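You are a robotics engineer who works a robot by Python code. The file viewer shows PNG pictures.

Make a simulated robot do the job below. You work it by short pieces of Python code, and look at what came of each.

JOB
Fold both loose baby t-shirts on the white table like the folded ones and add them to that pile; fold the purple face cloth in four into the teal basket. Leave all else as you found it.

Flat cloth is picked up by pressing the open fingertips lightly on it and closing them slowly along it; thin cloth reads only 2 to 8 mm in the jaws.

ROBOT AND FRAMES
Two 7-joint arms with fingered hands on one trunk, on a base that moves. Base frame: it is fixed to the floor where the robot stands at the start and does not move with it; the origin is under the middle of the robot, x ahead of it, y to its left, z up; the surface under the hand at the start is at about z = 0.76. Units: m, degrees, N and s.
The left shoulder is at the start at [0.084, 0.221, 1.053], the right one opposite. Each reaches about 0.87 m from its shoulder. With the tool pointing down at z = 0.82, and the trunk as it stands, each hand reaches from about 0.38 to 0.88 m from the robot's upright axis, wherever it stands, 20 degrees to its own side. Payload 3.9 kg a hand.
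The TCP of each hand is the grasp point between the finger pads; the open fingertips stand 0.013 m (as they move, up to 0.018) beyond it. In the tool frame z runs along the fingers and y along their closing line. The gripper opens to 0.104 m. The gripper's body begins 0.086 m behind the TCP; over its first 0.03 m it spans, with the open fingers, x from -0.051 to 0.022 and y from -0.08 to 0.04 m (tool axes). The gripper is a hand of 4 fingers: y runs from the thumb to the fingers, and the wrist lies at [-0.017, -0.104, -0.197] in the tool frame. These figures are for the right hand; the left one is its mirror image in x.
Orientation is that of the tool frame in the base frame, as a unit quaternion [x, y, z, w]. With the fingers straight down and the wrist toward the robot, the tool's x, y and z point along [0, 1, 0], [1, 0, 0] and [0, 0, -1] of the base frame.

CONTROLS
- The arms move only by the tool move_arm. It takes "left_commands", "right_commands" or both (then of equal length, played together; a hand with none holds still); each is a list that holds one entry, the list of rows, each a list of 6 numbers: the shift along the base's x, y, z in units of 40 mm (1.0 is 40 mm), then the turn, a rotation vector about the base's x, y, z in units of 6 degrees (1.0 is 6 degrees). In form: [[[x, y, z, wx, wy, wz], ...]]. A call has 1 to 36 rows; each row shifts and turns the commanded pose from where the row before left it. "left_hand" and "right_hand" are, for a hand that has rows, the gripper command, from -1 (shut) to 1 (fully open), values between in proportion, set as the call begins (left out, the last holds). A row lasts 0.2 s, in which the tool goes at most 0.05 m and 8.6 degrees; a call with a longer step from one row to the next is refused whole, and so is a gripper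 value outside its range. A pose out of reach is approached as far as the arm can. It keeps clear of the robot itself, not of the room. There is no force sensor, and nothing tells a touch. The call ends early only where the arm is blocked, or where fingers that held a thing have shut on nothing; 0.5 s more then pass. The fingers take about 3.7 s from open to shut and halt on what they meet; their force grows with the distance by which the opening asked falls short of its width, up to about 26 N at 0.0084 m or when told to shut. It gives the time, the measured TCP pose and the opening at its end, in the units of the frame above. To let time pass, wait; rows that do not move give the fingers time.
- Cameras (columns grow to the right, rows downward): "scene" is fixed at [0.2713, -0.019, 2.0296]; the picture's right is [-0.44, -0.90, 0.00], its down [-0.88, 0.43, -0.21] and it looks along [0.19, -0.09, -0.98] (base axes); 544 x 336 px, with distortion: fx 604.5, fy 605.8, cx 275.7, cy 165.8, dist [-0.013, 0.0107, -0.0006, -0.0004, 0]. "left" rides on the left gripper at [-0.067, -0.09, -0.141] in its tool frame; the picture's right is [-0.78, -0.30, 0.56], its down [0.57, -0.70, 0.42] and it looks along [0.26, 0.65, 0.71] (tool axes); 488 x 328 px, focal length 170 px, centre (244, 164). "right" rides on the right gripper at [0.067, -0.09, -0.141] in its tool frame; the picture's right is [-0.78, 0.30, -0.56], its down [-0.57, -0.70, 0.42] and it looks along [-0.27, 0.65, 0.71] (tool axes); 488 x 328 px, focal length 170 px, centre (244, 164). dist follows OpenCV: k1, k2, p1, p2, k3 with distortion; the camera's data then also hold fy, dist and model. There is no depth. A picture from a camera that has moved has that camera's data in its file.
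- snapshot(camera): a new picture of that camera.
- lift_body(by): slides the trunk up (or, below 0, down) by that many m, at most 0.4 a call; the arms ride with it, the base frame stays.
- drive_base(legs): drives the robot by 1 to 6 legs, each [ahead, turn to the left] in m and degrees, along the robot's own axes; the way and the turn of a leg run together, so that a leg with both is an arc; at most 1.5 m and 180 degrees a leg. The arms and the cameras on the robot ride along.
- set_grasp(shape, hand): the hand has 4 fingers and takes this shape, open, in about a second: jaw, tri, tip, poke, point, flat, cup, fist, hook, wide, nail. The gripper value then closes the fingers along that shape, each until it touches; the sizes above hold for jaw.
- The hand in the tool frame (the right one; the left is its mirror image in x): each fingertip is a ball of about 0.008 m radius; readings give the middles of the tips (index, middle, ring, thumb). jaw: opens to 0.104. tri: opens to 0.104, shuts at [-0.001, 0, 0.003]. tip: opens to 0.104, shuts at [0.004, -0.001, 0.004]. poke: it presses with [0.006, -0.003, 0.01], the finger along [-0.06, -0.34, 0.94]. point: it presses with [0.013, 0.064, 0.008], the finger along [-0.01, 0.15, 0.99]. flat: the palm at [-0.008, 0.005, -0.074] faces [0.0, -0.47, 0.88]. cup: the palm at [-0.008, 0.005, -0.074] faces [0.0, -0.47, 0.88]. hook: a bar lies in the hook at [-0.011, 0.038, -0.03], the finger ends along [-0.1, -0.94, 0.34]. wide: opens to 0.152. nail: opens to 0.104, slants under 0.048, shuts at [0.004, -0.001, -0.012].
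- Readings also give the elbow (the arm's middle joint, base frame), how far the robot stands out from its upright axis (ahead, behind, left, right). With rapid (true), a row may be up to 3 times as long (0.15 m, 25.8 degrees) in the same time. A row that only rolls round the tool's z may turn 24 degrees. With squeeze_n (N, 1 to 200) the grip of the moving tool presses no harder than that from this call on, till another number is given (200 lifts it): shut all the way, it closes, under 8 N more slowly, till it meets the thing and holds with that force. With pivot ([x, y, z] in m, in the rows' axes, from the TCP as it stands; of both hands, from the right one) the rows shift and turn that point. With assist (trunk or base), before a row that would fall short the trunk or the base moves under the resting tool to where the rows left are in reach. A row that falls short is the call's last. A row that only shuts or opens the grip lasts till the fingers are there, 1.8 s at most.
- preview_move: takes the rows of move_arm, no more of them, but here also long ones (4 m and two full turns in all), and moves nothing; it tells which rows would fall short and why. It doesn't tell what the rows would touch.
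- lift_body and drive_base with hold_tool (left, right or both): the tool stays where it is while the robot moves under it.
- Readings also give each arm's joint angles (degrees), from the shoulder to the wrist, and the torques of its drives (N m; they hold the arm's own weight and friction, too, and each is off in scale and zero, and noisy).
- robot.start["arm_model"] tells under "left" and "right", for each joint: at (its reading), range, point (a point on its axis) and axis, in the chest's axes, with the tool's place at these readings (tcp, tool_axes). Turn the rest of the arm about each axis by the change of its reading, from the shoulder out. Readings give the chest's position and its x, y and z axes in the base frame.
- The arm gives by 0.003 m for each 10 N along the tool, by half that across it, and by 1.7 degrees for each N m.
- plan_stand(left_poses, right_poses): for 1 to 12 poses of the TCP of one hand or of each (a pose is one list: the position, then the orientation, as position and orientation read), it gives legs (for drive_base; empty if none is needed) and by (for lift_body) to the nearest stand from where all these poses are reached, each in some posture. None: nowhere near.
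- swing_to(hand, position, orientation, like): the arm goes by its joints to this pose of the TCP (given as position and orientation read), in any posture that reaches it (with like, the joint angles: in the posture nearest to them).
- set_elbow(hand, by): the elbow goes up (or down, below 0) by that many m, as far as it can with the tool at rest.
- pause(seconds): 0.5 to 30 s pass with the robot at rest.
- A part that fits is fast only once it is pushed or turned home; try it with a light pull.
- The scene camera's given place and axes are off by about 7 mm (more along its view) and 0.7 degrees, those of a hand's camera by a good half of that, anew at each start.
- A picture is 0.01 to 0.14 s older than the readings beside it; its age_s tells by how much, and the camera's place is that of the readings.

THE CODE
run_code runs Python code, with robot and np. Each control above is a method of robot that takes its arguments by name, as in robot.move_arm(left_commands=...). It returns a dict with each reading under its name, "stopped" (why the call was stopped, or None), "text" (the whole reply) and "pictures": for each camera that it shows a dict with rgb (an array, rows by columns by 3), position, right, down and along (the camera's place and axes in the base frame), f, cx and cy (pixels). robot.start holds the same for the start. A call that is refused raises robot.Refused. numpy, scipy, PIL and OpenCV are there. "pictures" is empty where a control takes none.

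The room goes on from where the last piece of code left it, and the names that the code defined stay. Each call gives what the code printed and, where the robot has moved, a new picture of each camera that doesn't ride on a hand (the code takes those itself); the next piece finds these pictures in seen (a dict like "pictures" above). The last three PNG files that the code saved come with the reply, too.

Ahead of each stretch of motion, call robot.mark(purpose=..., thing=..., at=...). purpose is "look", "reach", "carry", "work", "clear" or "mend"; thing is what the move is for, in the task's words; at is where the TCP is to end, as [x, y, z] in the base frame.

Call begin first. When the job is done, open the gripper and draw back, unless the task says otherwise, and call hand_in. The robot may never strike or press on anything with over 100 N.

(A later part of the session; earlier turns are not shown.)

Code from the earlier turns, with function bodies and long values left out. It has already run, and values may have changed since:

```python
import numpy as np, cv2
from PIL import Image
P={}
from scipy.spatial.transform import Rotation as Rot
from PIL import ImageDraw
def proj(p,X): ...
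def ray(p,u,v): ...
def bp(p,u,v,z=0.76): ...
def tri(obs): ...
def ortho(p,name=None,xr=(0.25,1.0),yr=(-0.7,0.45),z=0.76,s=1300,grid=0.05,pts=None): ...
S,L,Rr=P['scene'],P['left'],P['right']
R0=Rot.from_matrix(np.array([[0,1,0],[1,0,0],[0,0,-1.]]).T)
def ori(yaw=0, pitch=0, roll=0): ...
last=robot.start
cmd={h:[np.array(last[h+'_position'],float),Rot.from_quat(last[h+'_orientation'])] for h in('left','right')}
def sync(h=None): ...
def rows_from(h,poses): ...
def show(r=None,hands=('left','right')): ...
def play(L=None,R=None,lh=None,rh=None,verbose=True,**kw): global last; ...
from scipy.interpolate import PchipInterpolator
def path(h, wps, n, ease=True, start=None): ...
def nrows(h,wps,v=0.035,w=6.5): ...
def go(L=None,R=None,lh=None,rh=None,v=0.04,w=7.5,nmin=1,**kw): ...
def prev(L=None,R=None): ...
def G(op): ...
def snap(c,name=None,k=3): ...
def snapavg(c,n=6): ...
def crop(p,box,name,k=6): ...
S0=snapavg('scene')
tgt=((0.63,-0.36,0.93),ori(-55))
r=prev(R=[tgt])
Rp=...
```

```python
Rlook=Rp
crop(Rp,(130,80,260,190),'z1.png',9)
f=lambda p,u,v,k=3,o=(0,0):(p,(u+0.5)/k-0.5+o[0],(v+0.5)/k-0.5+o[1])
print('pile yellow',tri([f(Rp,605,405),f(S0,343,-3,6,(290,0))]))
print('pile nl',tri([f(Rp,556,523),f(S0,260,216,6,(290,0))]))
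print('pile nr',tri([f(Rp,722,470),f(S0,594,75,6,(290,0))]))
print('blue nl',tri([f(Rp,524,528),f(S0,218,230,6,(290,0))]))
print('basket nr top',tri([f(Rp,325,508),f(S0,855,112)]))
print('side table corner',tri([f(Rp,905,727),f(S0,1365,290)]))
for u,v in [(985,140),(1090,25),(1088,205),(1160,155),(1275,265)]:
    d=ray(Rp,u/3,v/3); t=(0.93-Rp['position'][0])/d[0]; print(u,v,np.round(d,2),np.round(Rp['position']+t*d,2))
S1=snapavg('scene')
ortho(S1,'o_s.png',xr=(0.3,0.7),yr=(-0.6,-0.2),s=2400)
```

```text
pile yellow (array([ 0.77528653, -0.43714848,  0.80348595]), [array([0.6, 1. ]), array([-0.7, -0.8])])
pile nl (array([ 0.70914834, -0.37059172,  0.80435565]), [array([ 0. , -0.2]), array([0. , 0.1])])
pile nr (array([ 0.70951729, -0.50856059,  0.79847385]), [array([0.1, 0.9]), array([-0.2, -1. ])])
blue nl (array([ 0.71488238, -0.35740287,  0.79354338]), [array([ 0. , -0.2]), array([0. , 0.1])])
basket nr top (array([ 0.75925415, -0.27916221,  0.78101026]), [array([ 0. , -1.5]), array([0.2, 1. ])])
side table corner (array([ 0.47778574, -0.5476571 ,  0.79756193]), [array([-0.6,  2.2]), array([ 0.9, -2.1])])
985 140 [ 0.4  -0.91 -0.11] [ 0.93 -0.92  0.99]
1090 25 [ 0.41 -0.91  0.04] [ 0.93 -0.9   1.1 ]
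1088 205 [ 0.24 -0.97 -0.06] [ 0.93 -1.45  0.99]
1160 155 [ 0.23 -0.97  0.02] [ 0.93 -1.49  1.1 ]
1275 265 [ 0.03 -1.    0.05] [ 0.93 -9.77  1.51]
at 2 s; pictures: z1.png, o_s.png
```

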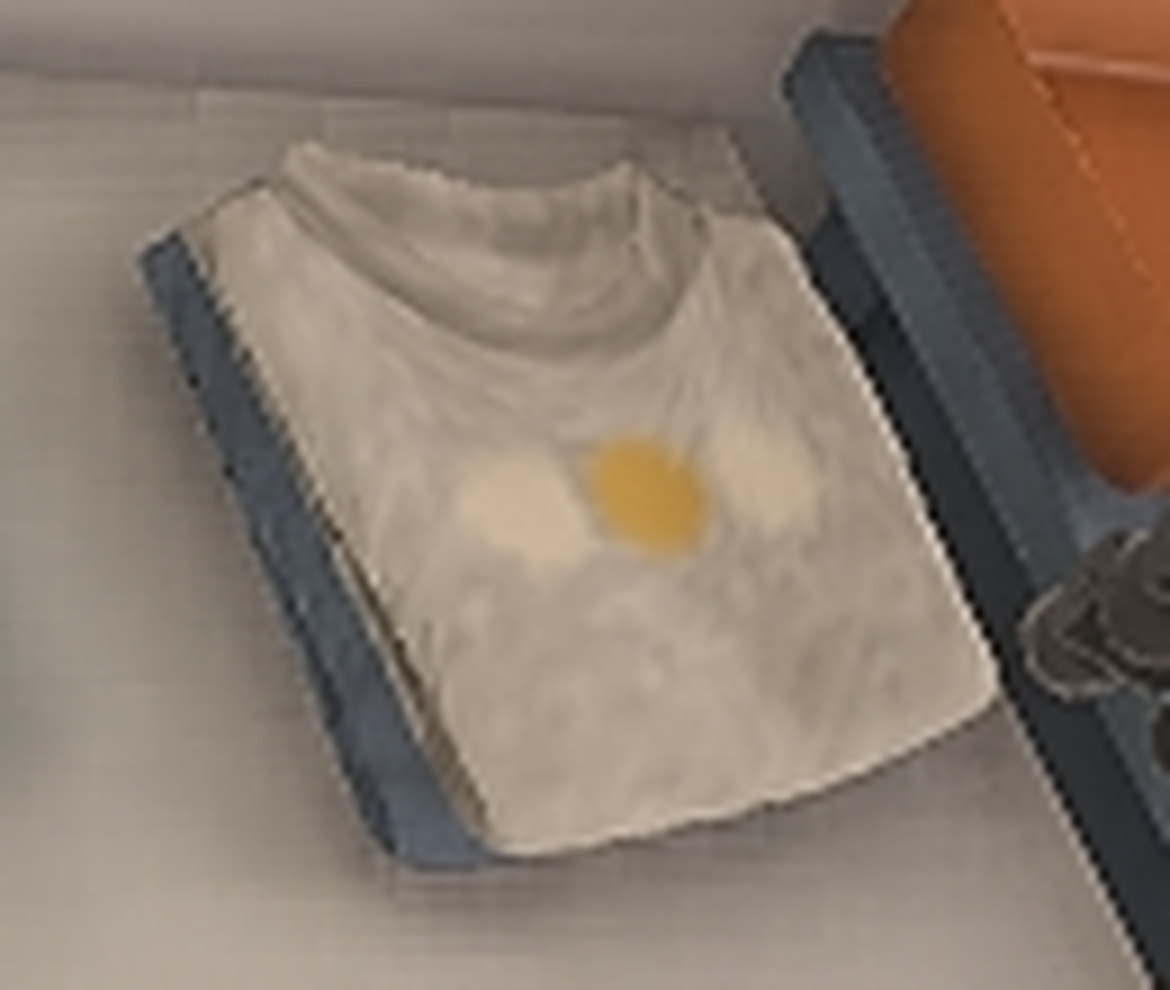

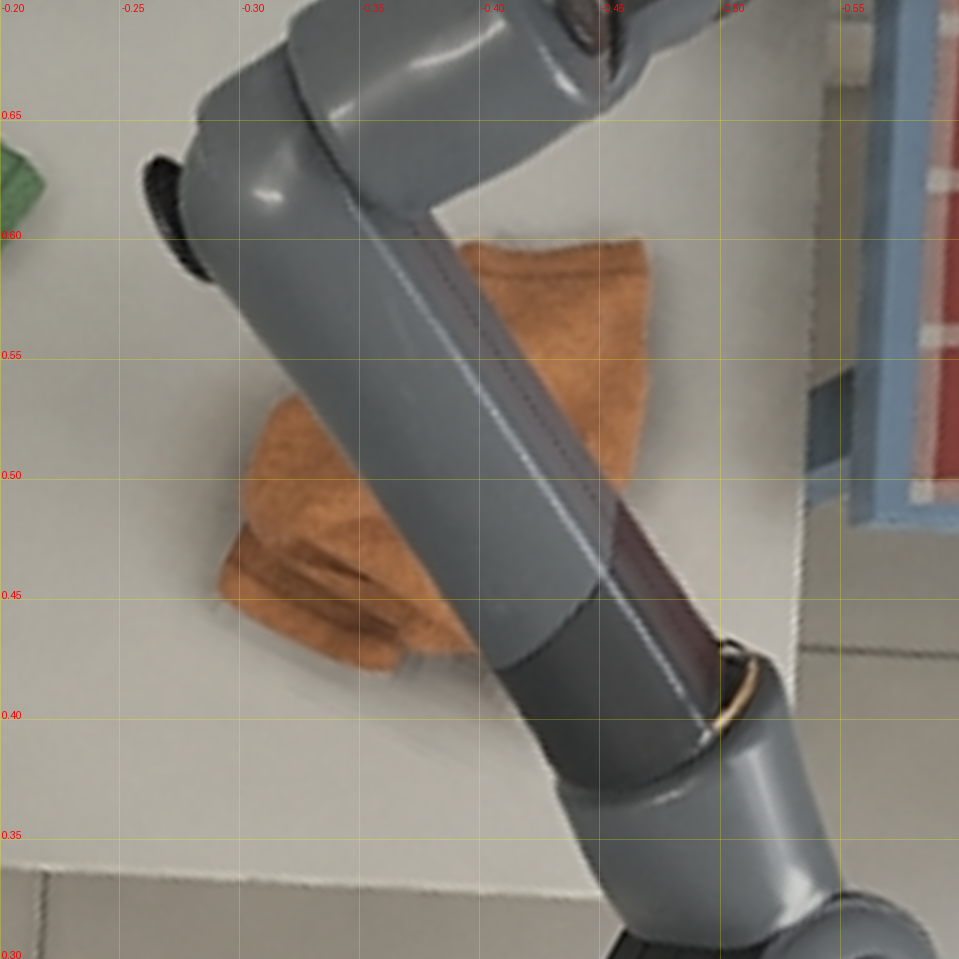

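```python
from scipy.optimize import least_squares
AM=robot.start['arm_model']
def fk(h,q):
    m=AM[h]; R=np.eye(3); t=np.zeros(3); pts=[]
    for i in range(7):
        p=np.array(m['point'][i]); a=np.array(m['axis'][i]); a=a/np.linalg.norm(a)
        pts.append(R@p+t)
        Ri=cv2.Rodrigues(a*np.radians(q[i]-m['at'][i]))[0]
        t=R@(p-Ri@p)+t; R=R@Ri
    return R@np.array(m['tcp'])+t, R@np.array(m['tool_axes']).T, np.array(pts)
p,Rm,pts=fk('right',last['right_joint angles']); print(p+np.array(last['chest position']),last['right_position'],last['chest position'])
def ik(h,pos,R,chest,q0=None,hd=0):
    m=AM[h]; lo,hi=np.array(m['range']).T; q0=np.array(m['at'] if q0 is None else q0,float)
    Z=Rot.from_euler('z',-hd,degrees=True)
    pt=Z.apply(np.array(pos)-chest); Rt=(Z*R).as_matrix()
    def f(q):
        p,Rm,_=fk(h,q); return np.r_[(p-pt)*1000,Rot.from_matrix(Rm@Rt.T).as_rotvec()*300,(q-q0)*0.01]
    s=least_squares(f,np.clip(q0,lo+3.1,hi-3.1),bounds=(lo+3,hi-3),max_nfev=60)
    e=np.linalg.norm(s.fun[:6]); return s.x,e
tests=[('flipgraspL','left',(0.675,0.12,0.772),ori(0)),('fliptopL','left',(0.68,0.12,1.10),ori(0)),('flipendL','left',(0.40,0.12,0.775),ori(0)),
('flipendL_p','left',(0.40,0.12,0.775),ori(-25,15)),
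('L hem far -90','left',(0.70,0.12,0.772),ori(-90)),('L hem far -60','left',(0.70,0.12,0.772),ori(-60)),('L hem far end','left',(0.70,0.01,0.78),ori(-70)),
('R sleeveL','right',(0.50,0.19,0.772),ori(60)),('R sleeveL end','right',(0.50,-0.05,0.78),ori(110)),
('R hemL','right',(0.70,0.12,0.772),ori(65)),('L sleeveL','left',(0.50,0.19,0.772),ori(-110)),('L sleeveL end','left',(0.50,-0.05,0.78),ori(-65))]
for bx,dz in [(0,0),(0,0.1),(0,0.18),(0.06,0.1),(0.06,0.2),(0.1,0.2)]:
    print('base',bx,'trunk',dz,[(n,round(ik(h,p,R,np.array([bx,0,1.0475+dz]))[1])) for n,h,p,R in tests])
```

```text
[ 0.63056405 -0.35976718  0.92997533] [0.6304, -0.3601, 0.9296] [0.0005, 0.0002, 1.048]
base 0 trunk 0 [('flipgraspL', 0), ('fliptopL', 0), ('flipendL', 0), ('flipendL_p', 34), ('L hem far -90', 0), ('L hem far -60', 0), ('L hem far end', 0), ('R sleeveL', 0), ('R sleeveL end', 0), ('R hemL', 0), ('L sleeveL', 0), ('L sleeveL end', 0)]
base 0 trunk 0.1 [('flipgraspL', 0), ('fliptopL', 0), ('flipendL', 0), ('flipendL_p', 0), ('L hem far -90', 10), ('L hem far -60', 0), ('L hem far end', 0), ('R sleeveL', 0), ('R sleeveL end', 0), ('R hemL', 11), ('L sleeveL', 0), ('L sleeveL end', 0)]
base 0 trunk 0.18 [('flipgraspL', 0), ('fliptopL', 0), ('flipendL', 0), ('flipendL_p', 0), ('L hem far -90', 33), ('L hem far -60', 0), ('L hem far end', 10), ('R sleeveL', 0), ('R sleeveL end', 0), ('R hemL', 36), ('L sleeveL', 0), ('L sleeveL end', 0)]
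base 0.06 trunk 0.1 [('flipgraspL', 0), ('fliptopL', 0), ('flipendL', 0), ('flipendL_p', 0), ('L hem far -90', 0), ('L hem far -60', 0), ('L hem far end', 0), ('R sleeveL', 0), ('R sleeveL end', 0), ('R hemL', 0), ('L sleeveL', 0), ('L sleeveL end', 0)]
base 0.06 trunk 0.2 [('flipgraspL', 0), ('fliptopL', 0), ('flipendL', 0), ('flipendL_p', 0), ('L hem far -90', 0), ('L hem far -60', 0), ('L hem far end', 0), ('R sleeveL', 0), ('R sleeveL end', 0), ('R hemL', 0), ('L sleeveL', 0), ('L sleeveL end', 0)]
base 0.1 trunk 0.2 [('flipgraspL', 0), ('fliptopL', 0), ('flipendL', 0), ('flipendL_p', 0), ('L hem far -90', 0), ('L hem far -60', 0), ('L hem far end', 0), ('R sleeveL', 0), ('R sleeveL end', 0), ('R hemL', 0), ('L sleeveL', 0), ('L sleeveL end', 0)]
at 2 s; pictures: none, as the robot has not moved
```

```python
gL=np.array([0.648,0.132,0.0]); gR=np.array([0.638,-0.132,0.0])
up=lambda p,z: np.array([p[0],p[1],z])
robot.mark(purpose='reach',thing='green t-shirt (shoulders)',at=list(up(gL,0.777)))
last=robot.lift_body(by=0.1); sync(); show()
go(L=[(up(gL,0.86)-[0.02,0,0],ori(0)),(up(gL,0.795),ori(0))],R=[(up(gR,0.86)-[0,0.02,0],ori(-5)),(up(gR,0.795),ori(0))],lh=G(0.044),rh=G(0.044),nmin=12)
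for h in('left','right'): print(h,last[h+'_fingertips'])
print(last['chest position'])
for c in('left','right'):
    p=snapavg(c,4); crop(p,(0,0,488,328),c+'.png',3)
```

```text
t 4.3 stopped None
  left [0.4949 0.1331 1.044 ] err mm [0. 0. 0.] deg [0. 0. 0.] open 0.1037 q [44.3, 54.3, -29.2, 138.6, 48.8, -106.6, 67.1] tq [12.47, 4.89, 6.47, 0.03, -1.14, 0.17, -0.06] elb [0.27, 0.4219, 1.054]
  right [ 0.6308 -0.3602  1.0294] err mm [0. 0. 0.] deg [0. 0. 0.] open 0.1037 q [50.0, 60.8, -33.2, 100.6, 39.7, -108.1, 84.3] tq [17.29, 8.6, 12.59, 2.51, -1.74, 0.09, -0.03] elb [0.271, -0.4361, 1.0921]
t 7.2 stopped None
  left [0.6474 0.1317 0.7949] err mm [-0.6 -0.3 -0.1] deg [ 0.1 -0.2 -0.2] open 0.0436 q [39.2, 40.3, -52.5, 94.8, 24.1, -66.5, 58.7] tq [14.97, 5.04, 7.39, 3.55, -1.32, 0.35, -0.02] elb [0.2711, 0.369, 0.9872]
  right [ 0.6372 -0.1316  0.7953] err mm [-0.8  0.4  0.3] deg [0.  0.  0.1] open 0.045 q [39.9, 43.1, -55.1, 97.6, 24.9, -66.3, 61.8] tq [15.97, 4.89, 12.41, 5.28, -1.82, 0.47, 0.04] elb [0.2698, -0.3791, 0.9961]
left [[-0.0089, 0.03, 0.005], [0.0113, 0.0301, 0.0047], [0.0317, 0.0297, -0.0005], [0.0001, -0.0302, 0.0033]]
right [[0.009, 0.0297, 0.004], [-0.0106, 0.0304, 0.0046], [-0.0316, 0.0294, 0.0009], [0.0002, -0.0307, 0.003]]
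[0.0001, 0.0001, 1.1481]
at 7 s; pictures: scene, left.png, right.png
```

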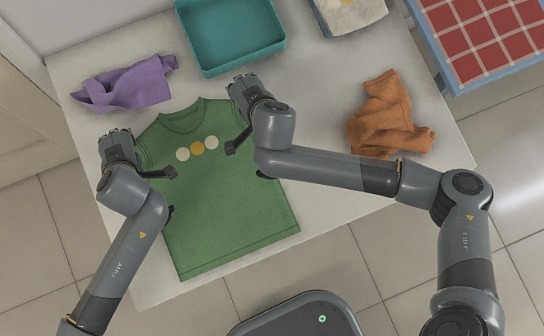

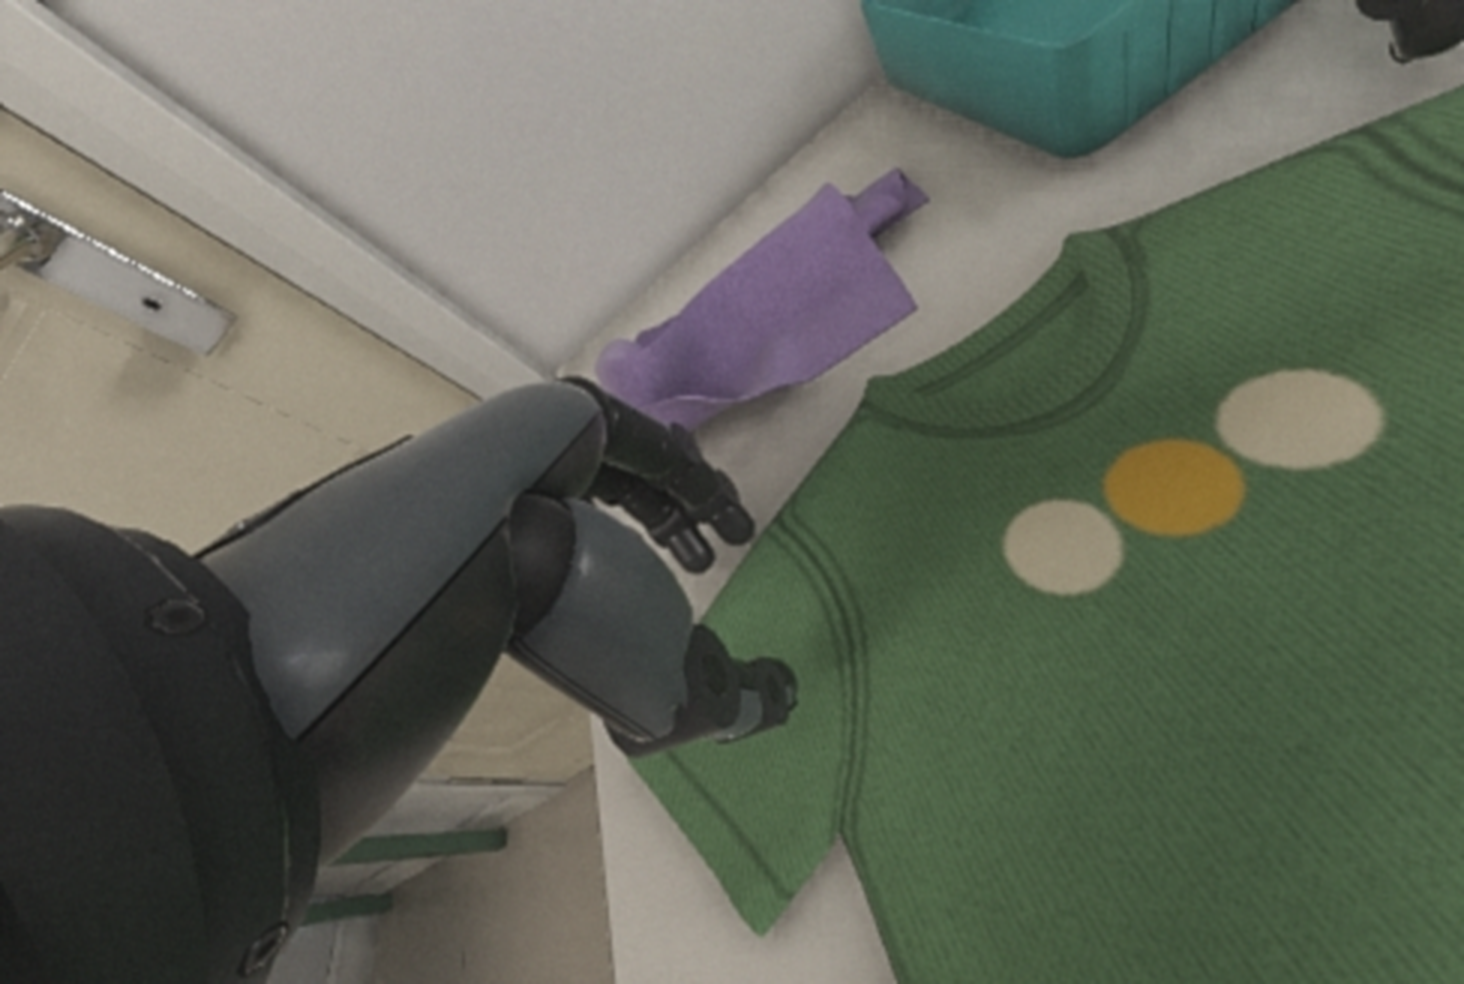

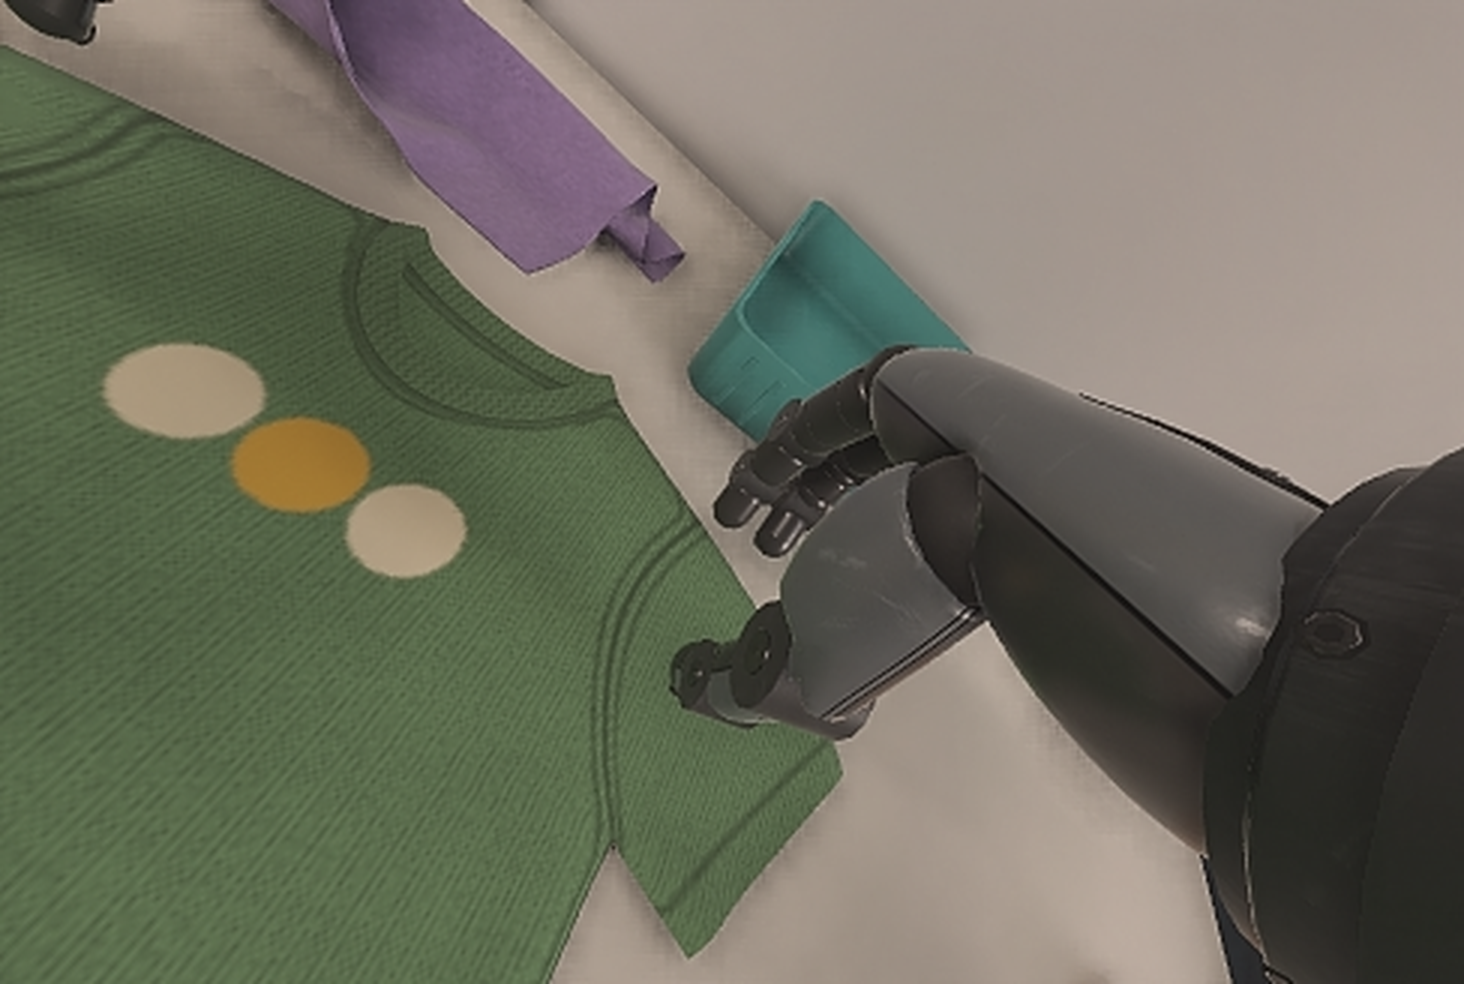

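```python
def blob(p,u,v,tol=28):
    im=cv2.GaussianBlur(p['rgb'],(3,3),0).astype(float); red=im[...,0]
    m=(red-im[...,1]>-3)&(red>110)
    m=cv2.morphologyEx(m.astype(np.uint8),cv2.MORPH_OPEN,np.ones((7,7),np.uint8))
    n,lab=cv2.connectedComponents(m); ys,xs=np.nonzero(lab==lab[int(v),int(u)]); return xs.mean(),ys.mean(),len(xs)
L1,R1=P['left'],P['right']
for nm,a,b,ua,ub in [('L',L,L1,[(933,449),(976,421),(1022,392)],[(1063,547),(1174,487),(1300,418)]),('R',Rr,R1,[(331,322),(380,357),(426,390)],[(184,391),(301,464),(406,531)])]:
    for x,y in zip(ua,ub):
        print(nm,tri([f(a,*x),f(b,*y)]))
print(tri([f(L,803,615),f(L1,763,936)]),tri([f(L,838,571),f(L1,842,832)]))
print(tri([f(Rr,553,577),f(R1,690,958)]),tri([f(Rr,518,529),f(R1,613,848)]))
for x,y in zip([(1063,547),(1174,487),(1300,418)],[(184,391),(301,464),(406,531)]): print('LR',tri([f(L1,*x),f(R1,*y)]))
def tips(h,r=None):
    r=r or last; return Rot.from_quat(r[h+'_orientation']).apply(np.array(r[h+'_fingertips']))+np.array(r[h+'_position'])
for h in('left','right'): print(proj(P[h],tips(h))*3)
ortho(L1,'left.png',xr=(0.55,0.75),yr=(0.0,0.25),s=3000,z=0.758,pts=tips('left'))
ortho(R1,'right.png',xr=(0.55,0.75),yr=(-0.25,0.0),s=3000,z=0.758,pts=tips('right'))
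```

```text
L (array([0.61500512, 0.03646106, 0.76700649]), [array([-0.5,  0.6]), array([ 1.2, -1.3])])
L (array([0.61539478, 0.00344612, 0.76449685]), [array([-0.4,  0.9]), array([ 1.1, -2. ])])
L (array([ 0.61581109, -0.03059027,  0.76153038]), [array([-0.2,  0.9]), array([ 0.7, -2.3])])
R (array([0.61003166, 0.02894005, 0.77108472]), [array([0.4, 0.5]), array([-1.2, -1.1])])
R (array([ 0.60777466, -0.00439333,  0.77376511]), [array([0.2, 0.2]), array([-0.7, -0.3])])
R (array([ 0.60630732, -0.03638258,  0.77438776]), [array([0.1, 0. ]), array([-0.2, -0. ])])
(array([0.56055646, 0.17151066, 0.76873171]), [array([-0.2, -0. ]), array([0.4, 0.1])]) (array([0.57469336, 0.13533711, 0.76927255]), [array([-0.4, -0. ]), array([1. , 0.1])])
(array([ 0.5451397 , -0.16958219,  0.77054561]), [array([-0.4,  0.2]), array([ 0.8, -0.6])]) (array([ 0.56017096, -0.13439253,  0.77147775]), [array([-0.2,  0.1]), array([ 0.3, -0.2])])
LR (array([0.61691787, 0.03633292, 0.75610525]), [array([1. , 1.2]), array([ 1.4, -1.1])])
LR (array([0.616299  , 0.00210968, 0.75496164]), [array([1.1, 1.2]), array([ 1.1, -1.1])])
LR (array([ 0.61569265, -0.03284383,  0.75345686]), [array([1.5, 1.4]), array([ 1.1, -1.2])])
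[[732.84638806 520.72759936]
 [692.91997122 548.60900082]
 [646.73429929 572.60577301]
 [764.87534628 676.49654669]]
[[731.43338082 520.21233698]
 [769.24223793 546.9933169 ]
 [813.60095653 574.11653693]
 [697.68601886 676.89804479]]
at 7 s; pictures: left.png, right.png
```

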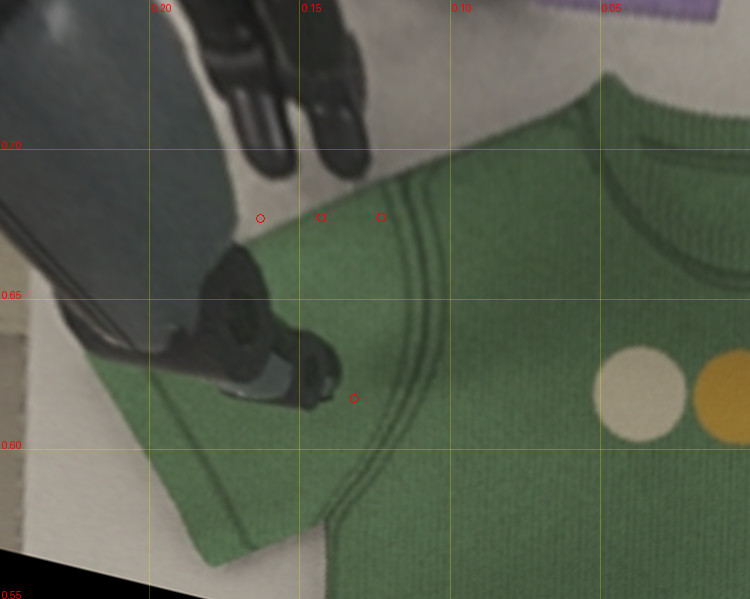

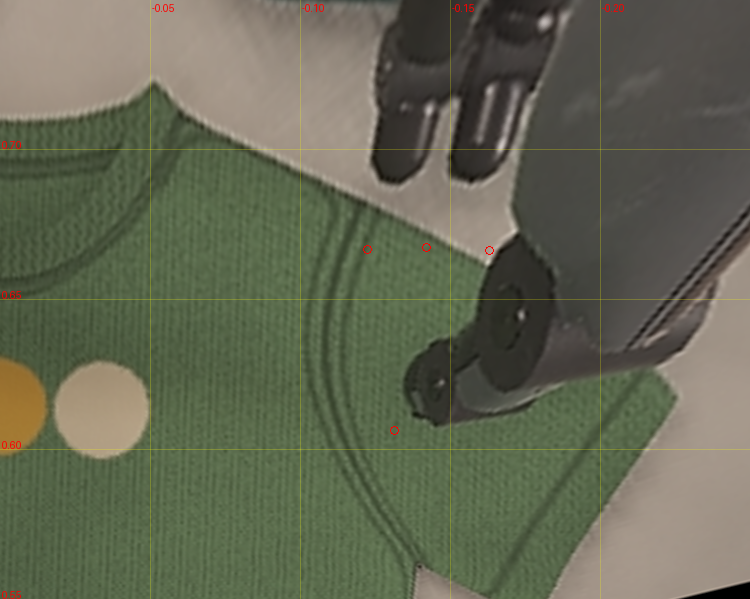

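```python
def jac(h,q):
    p0,R_0,_=fk(h,q); J=np.zeros((3,7))
    for i in range(7):
        q2=np.array(q,float);q2[i]+=0.1; J[:,i]=(fk(h,q2)[0]-p0)/np.radians(0.1)
    return J
def rd(n=8):
    rs=[robot.snapshot(camera='left') for i in range(n)]
    return rs
r=robot.snapshot(camera='left'); print([k for k in r.keys()])
def force(h,ref,r=None):
    r=r or last
    J=jac(h,r[h+'_joint angles']); d=np.array(r[h+'_joint torques'])-np.array(ref[h+'_joint torques'])
    return np.linalg.lstsq(J.T,d,rcond=None)[0]
def rep(ref):
    for h in('left','right'):
        print(h,'z',last[h+'_position'][2],'err',np.round((np.array(last[h+'_position'])-cmd[h][0])*1000,1),'F',np.round(force(h,ref),1),'tipz',[t[2] for t in last[h+'_fingertips']],'tipy',[t[1] for t in last[h+'_fingertips']])
ref=last
for z in (0.779,0.774):
    go(L=[(up(gL,z),ori(0))],R=[(up(gR,z),ori(0))],v=0.006,verbose=False); rep(ref)
```

```text
['stopped', 'text', 'taken', 'pictures']
left z 0.7791 err [ 0.2 -0.4  0.1] F [ 0.7 -0.4 -0.7] tipz [0.005, 0.0047, -0.0005, 0.0033] tipy [0.03, 0.0301, 0.0297, -0.0302]
right z 0.7795 err [-0.1  0.7  0.5] F [-0.  -0.  -0.3] tipz [0.004, 0.0046, 0.0009, 0.003] tipy [0.0297, 0.0304, 0.0294, -0.0307]
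left z 0.7737 err [-0.1  0.  -0.3] F [ 3.  -1.8 -2.3] tipz [0.005, 0.0047, -0.0005, 0.0033] tipy [0.03, 0.0301, 0.0297, -0.0302]
right z 0.7743 err [-0.1  0.7  0.3] F [ 1.7  1.  -1.3] tipz [0.004, 0.0046, 0.0009, 0.003] tipy [0.0297, 0.0304, 0.0294, -0.0307]
at 9 s; pictures: scene
```

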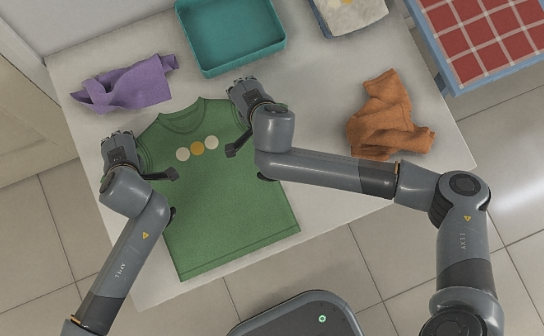

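```python
for z in (0.771,):
    go(L=[(up(gL,z),ori(0))],R=[(up(gR,z),ori(0))],v=0.006,verbose=False); rep(ref)
```

```text
left z 0.7726 err [-0.1  0.   1.6] F [ 0.5 -1.1 -2.3] tipz [0.005, 0.0047, -0.0005, 0.0033] tipy [0.03, 0.0301, 0.0297, -0.0308]
right z 0.7716 err [-0.3  0.6  0.6] F [ 2.3  1.4 -1.8] tipz [0.004, 0.0046, 0.0009, 0.003] tipy [0.0297, 0.0304, 0.0294, -0.0307]
at 10 s; pictures: scene
```

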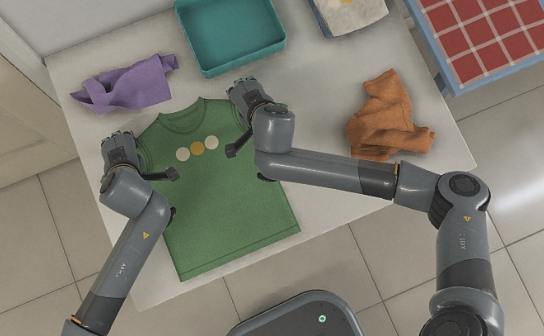

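```python
go(L=[(up(gL,0.7695),ori(0))],R=[(up(gR,0.768),ori(0))],v=0.006,verbose=False); rep(ref); show()
```

```text
left z 0.7723 err [ 0.  -0.1  2.8] F [ 2.8 -1.8 -5.4] tipz [0.005, 0.0034, -0.0005, 0.0033] tipy [0.03, 0.0286, 0.0297, -0.0308]
right z 0.77 err [-0.4  0.6  2. ] F [ 1.7  1.4 -3.3] tipz [0.004, 0.0046, 0.0009, 0.003] tipy [0.0297, 0.0304, 0.0294, -0.0307]
t 10.4 stopped None
  left [0.648  0.1319 0.7723] err mm [ 0.  -0.1  2.8] deg [ 0.2 -0.3 -0.2] open 0.0446 q [38.1, 39.0, -53.5, 92.0, 22.2, -63.8, 59.0] tq [13.45, 3.9, 5.86, 2.52, -0.82, 0.23, -0.11] elb [0.2678, 0.3639, 0.979]
  right [ 0.6376 -0.1314  0.77  ] err mm [-0.4  0.6  2. ] deg [0.  0.  0.1] open 0.0448 q [39.3, 42.1, -57.2, 94.7, 23.2, -63.2, 63.0] tq [15.61, 4.19, 10.81, 4.78, -1.3, 0.38, -0.02] elb [0.2681, -0.376, 0.989]
at 10 s; pictures: scene
```

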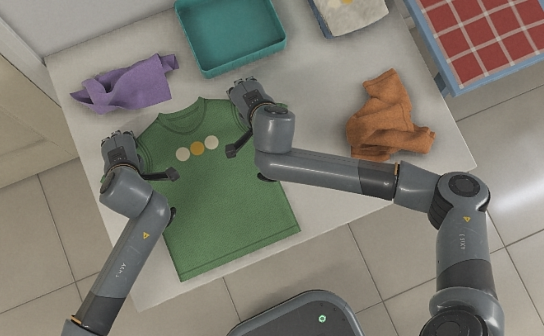

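```python
def hold(hs,n,lh=None,rh=None,**kw):
    return play([tuple(cmd['left'])]*n if 'l' in hs else None,[tuple(cmd['right'])]*n if 'r' in hs else None,lh,rh,**kw)
def views(cs=('left','right'),k=3):
    for c in cs:
        p=snapavg(c,3); crop(p,(0,0,p['rgb'].shape[1],p['rgb'].shape[0]),c+'.png',k)
hold('lr',1,-1,-1); rep(ref)
views()
```

```text
t 13.2 stopped None
  left [0.6481 0.131  0.7728] err mm [ 0.1 -1.   3.3] deg [ 0.  -0.3 -0.2] open 0.0 q [38.2, 38.9, -53.5, 92.0, 22.1, -63.8, 59.1] tq [12.09, 5.17, 5.21, 1.88, -0.65, -0.19, -0.18] elb [0.268, 0.3642, 0.978]
  right [ 0.6369 -0.1311  0.771 ] err mm [-1.1  0.9  3. ] deg [ 0.1 -0.1  0.1] open 0.0 q [39.3, 42.1, -57.2, 94.8, 23.3, -63.3, 63.0] tq [14.25, 4.54, 10.41, 3.5, -1.6, 0.12, -0.02] elb [0.2681, -0.376, 0.989]
left z 0.7728 err [ 0.1 -1.   3.3] F [ 0.6  0.4 -5.8] tipz [0.0048, 0.005, -0.0003, 0.0047] tipy [0.0053, 0.0042, -0.0004, -0.0091]
right z 0.771 err [-1.1  0.9  3. ] F [ 3.9  0.9 -6.7] tipz [0.005, 0.0047, 0.0006, 0.0038] tipy [0.0054, 0.0058, 0.0002, -0.0093]
at 13 s; pictures: scene, left.png, right.png
```

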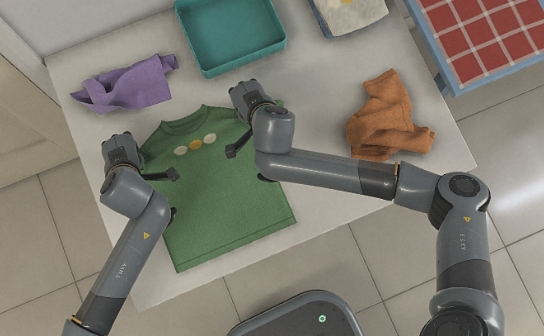

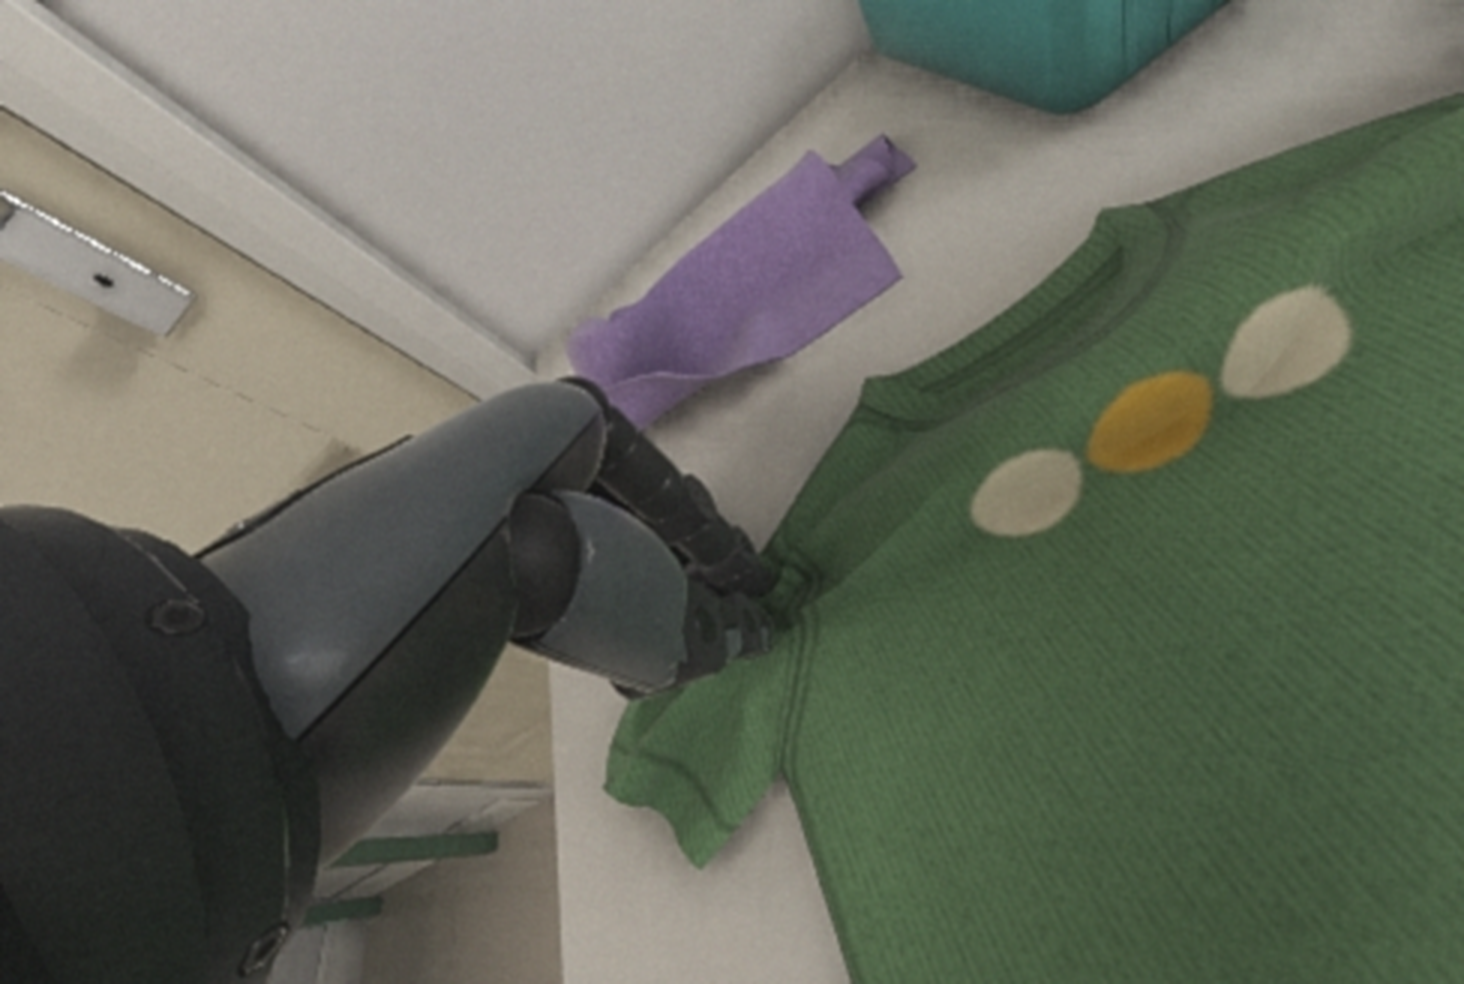

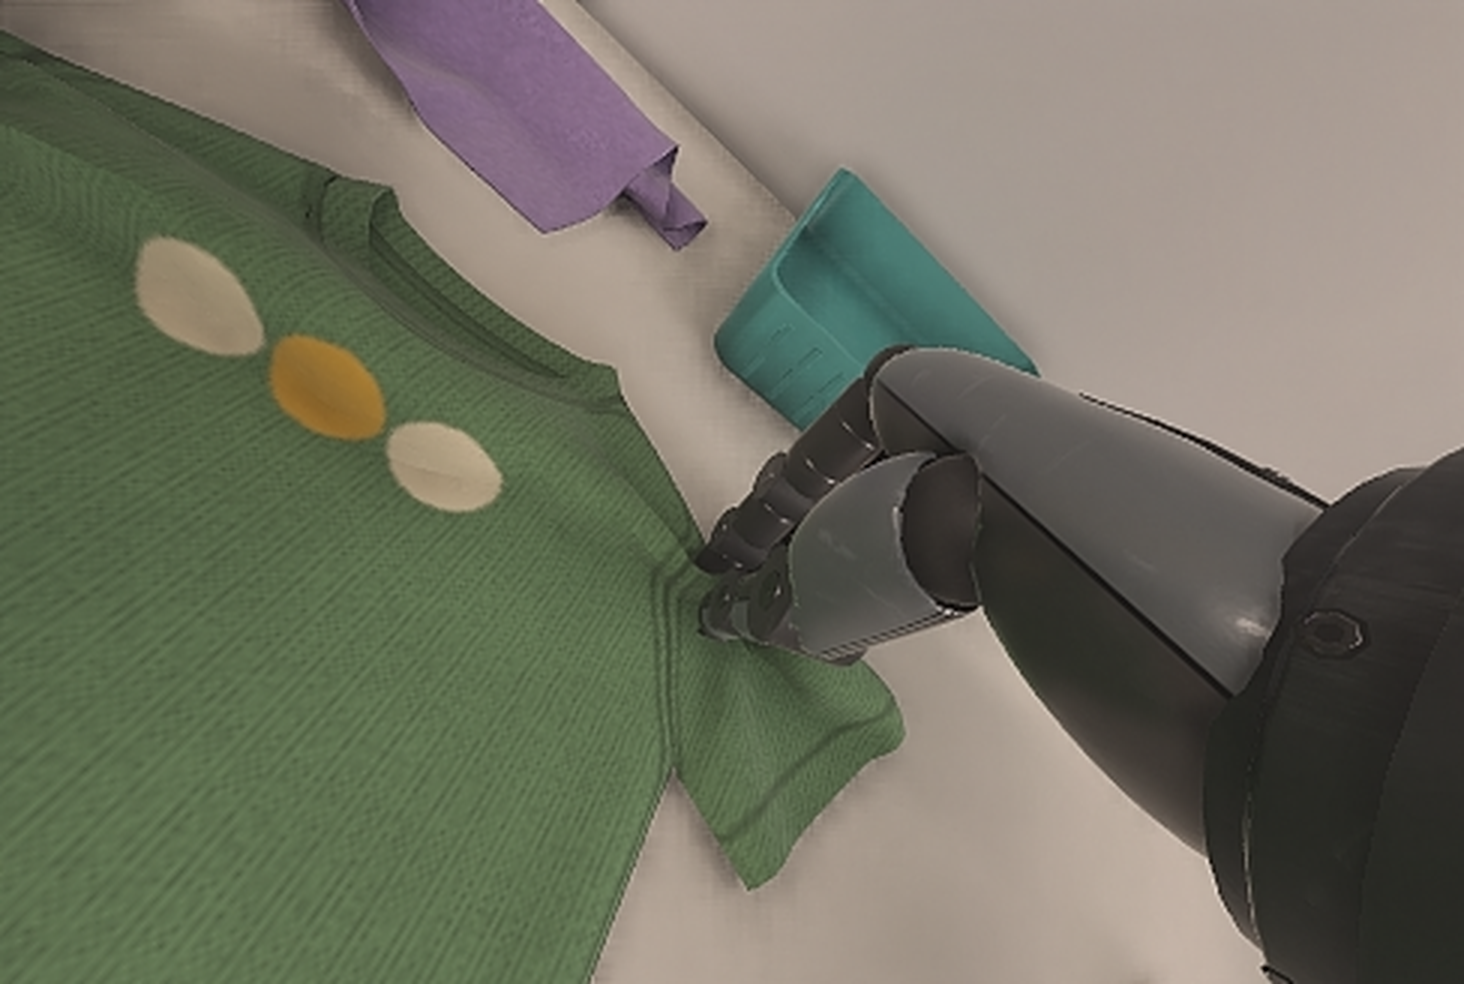

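```python
robot.mark(purpose='work',thing='green t-shirt (turn it print down)',at=[0.48,0.132,0.78])
go(L=[((0.648,0.132,0.86),ori(0))],R=[((0.640,-0.132,0.858),ori(0))],v=0.02)
views()
```

```text
t 15.0 stopped None
  left [0.6479 0.1317 0.8599] err mm [-0.1 -0.3 -0.1] deg [-0.  -0.2 -0.2] open 0.0 q [42.7, 43.0, -48.5, 100.8, 29.5, -73.9, 57.1] tq [15.76, 4.93, 7.36, 2.27, -1.37, 0.17, -0.12] elb [0.282, 0.3771, 1.007]
  right [ 0.6394 -0.1314  0.8588] err mm [-0.6  0.6  0.8] deg [ 0.  -0.2  0.1] open 0.0 q [43.7, 45.8, -51.4, 103.1, 30.7, -73.2, 60.1] tq [17.03, 4.79, 12.84, 3.74, -1.82, 0.29, -0.04] elb [0.2809, -0.387, 1.017]
at 15 s; pictures: scene, left.png, right.png
```

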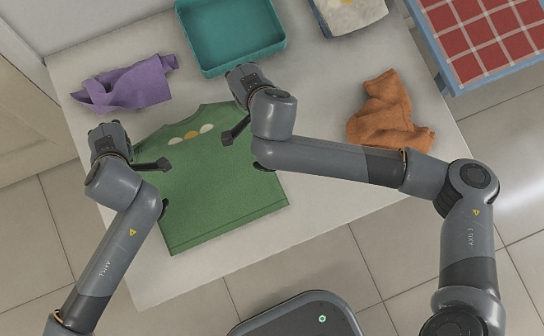

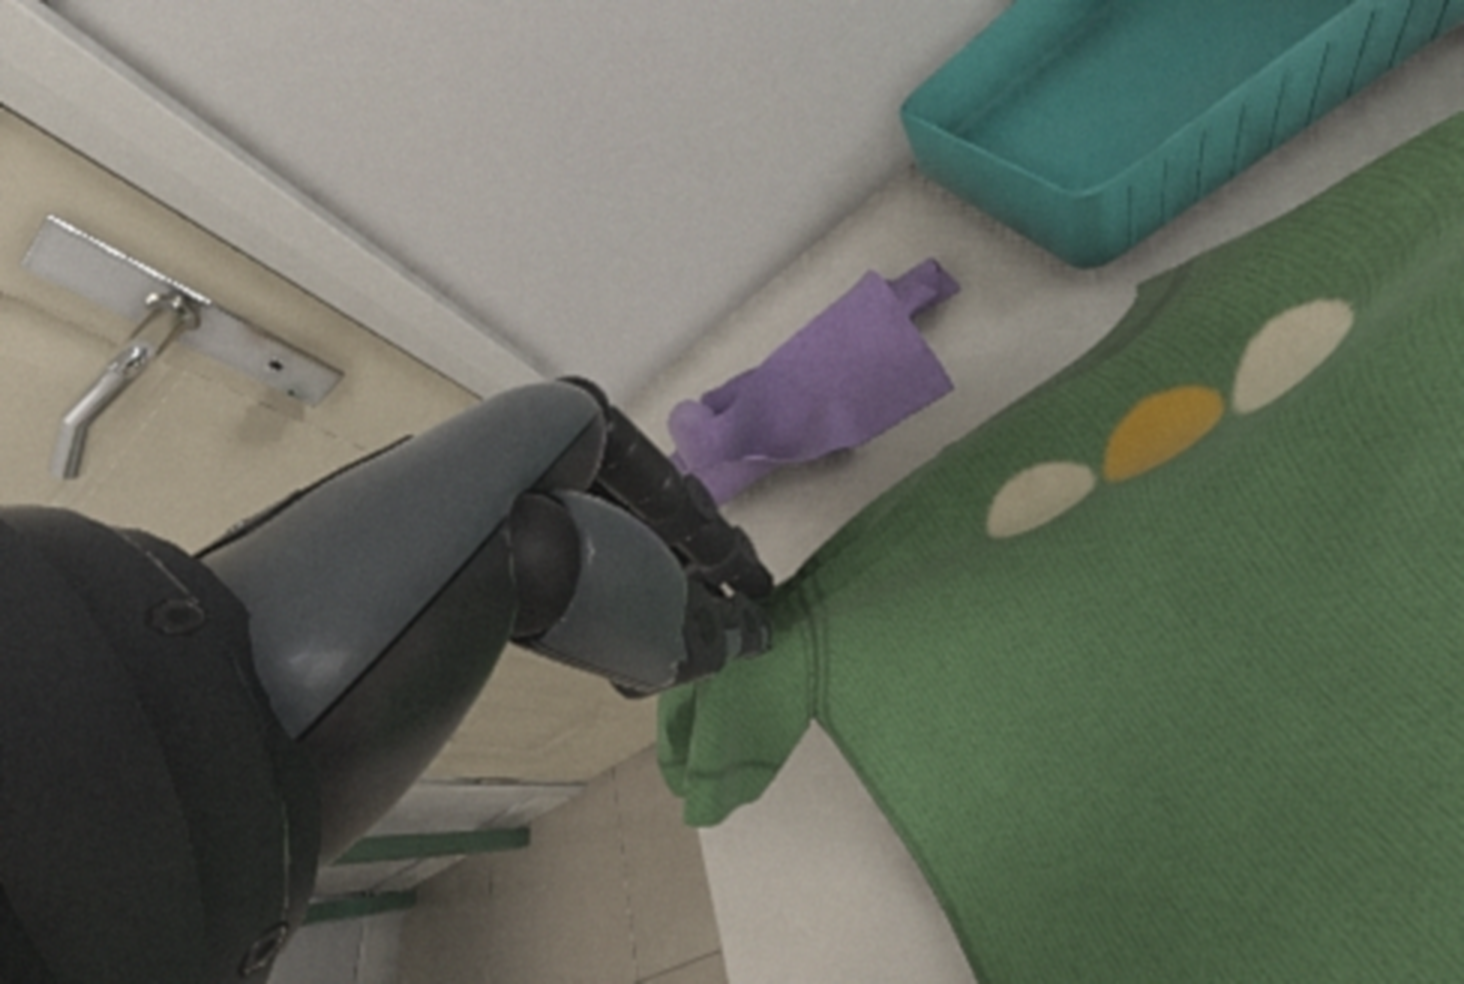

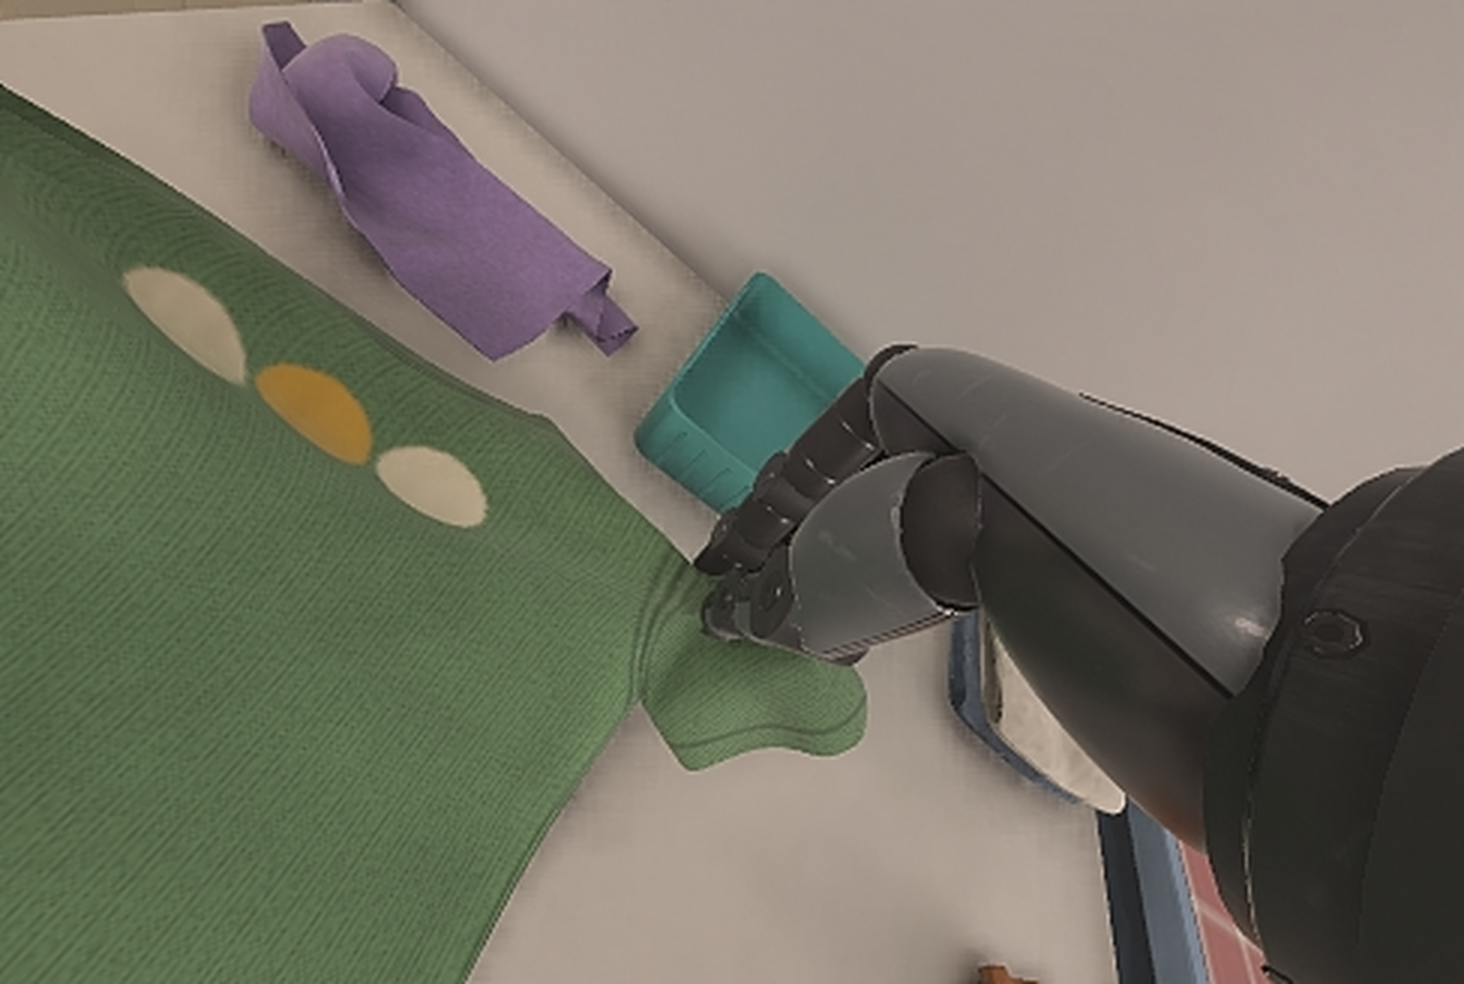

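```python
go(L=[((0.68,0.132,1.0),ori(0)),((0.715,0.132,1.065),ori(0))],R=[((0.675,-0.132,0.998),ori(0)),((0.712,-0.132,1.063),ori(0))],v=0.028)
views()
```

```text
t 17.9 stopped None
  left [0.7146 0.1311 1.065 ] err mm [-0.4 -0.9  0. ] deg [-0.2 -0.1 -0.2] open 0.0 q [67.7, 39.7, -40.0, 85.7, 46.3, -87.6, 45.5] tq [18.66, 6.57, 7.6, 1.5, -1.4, 0.34, -0.06] elb [0.3522, 0.3331, 1.1091]
  right [ 0.7113 -0.1315  1.0632] err mm [-0.7  0.5  0.2] deg [0. 0. 0.] open 0.0 q [69.0, 42.5, -43.5, 87.0, 49.2, -86.1, 47.6] tq [19.72, 6.5, 12.39, 2.74, -1.98, 0.7, 0.01] elb [0.3491, -0.3421, 1.1191]
at 19 s; pictures: scene, left.png, right.png
```

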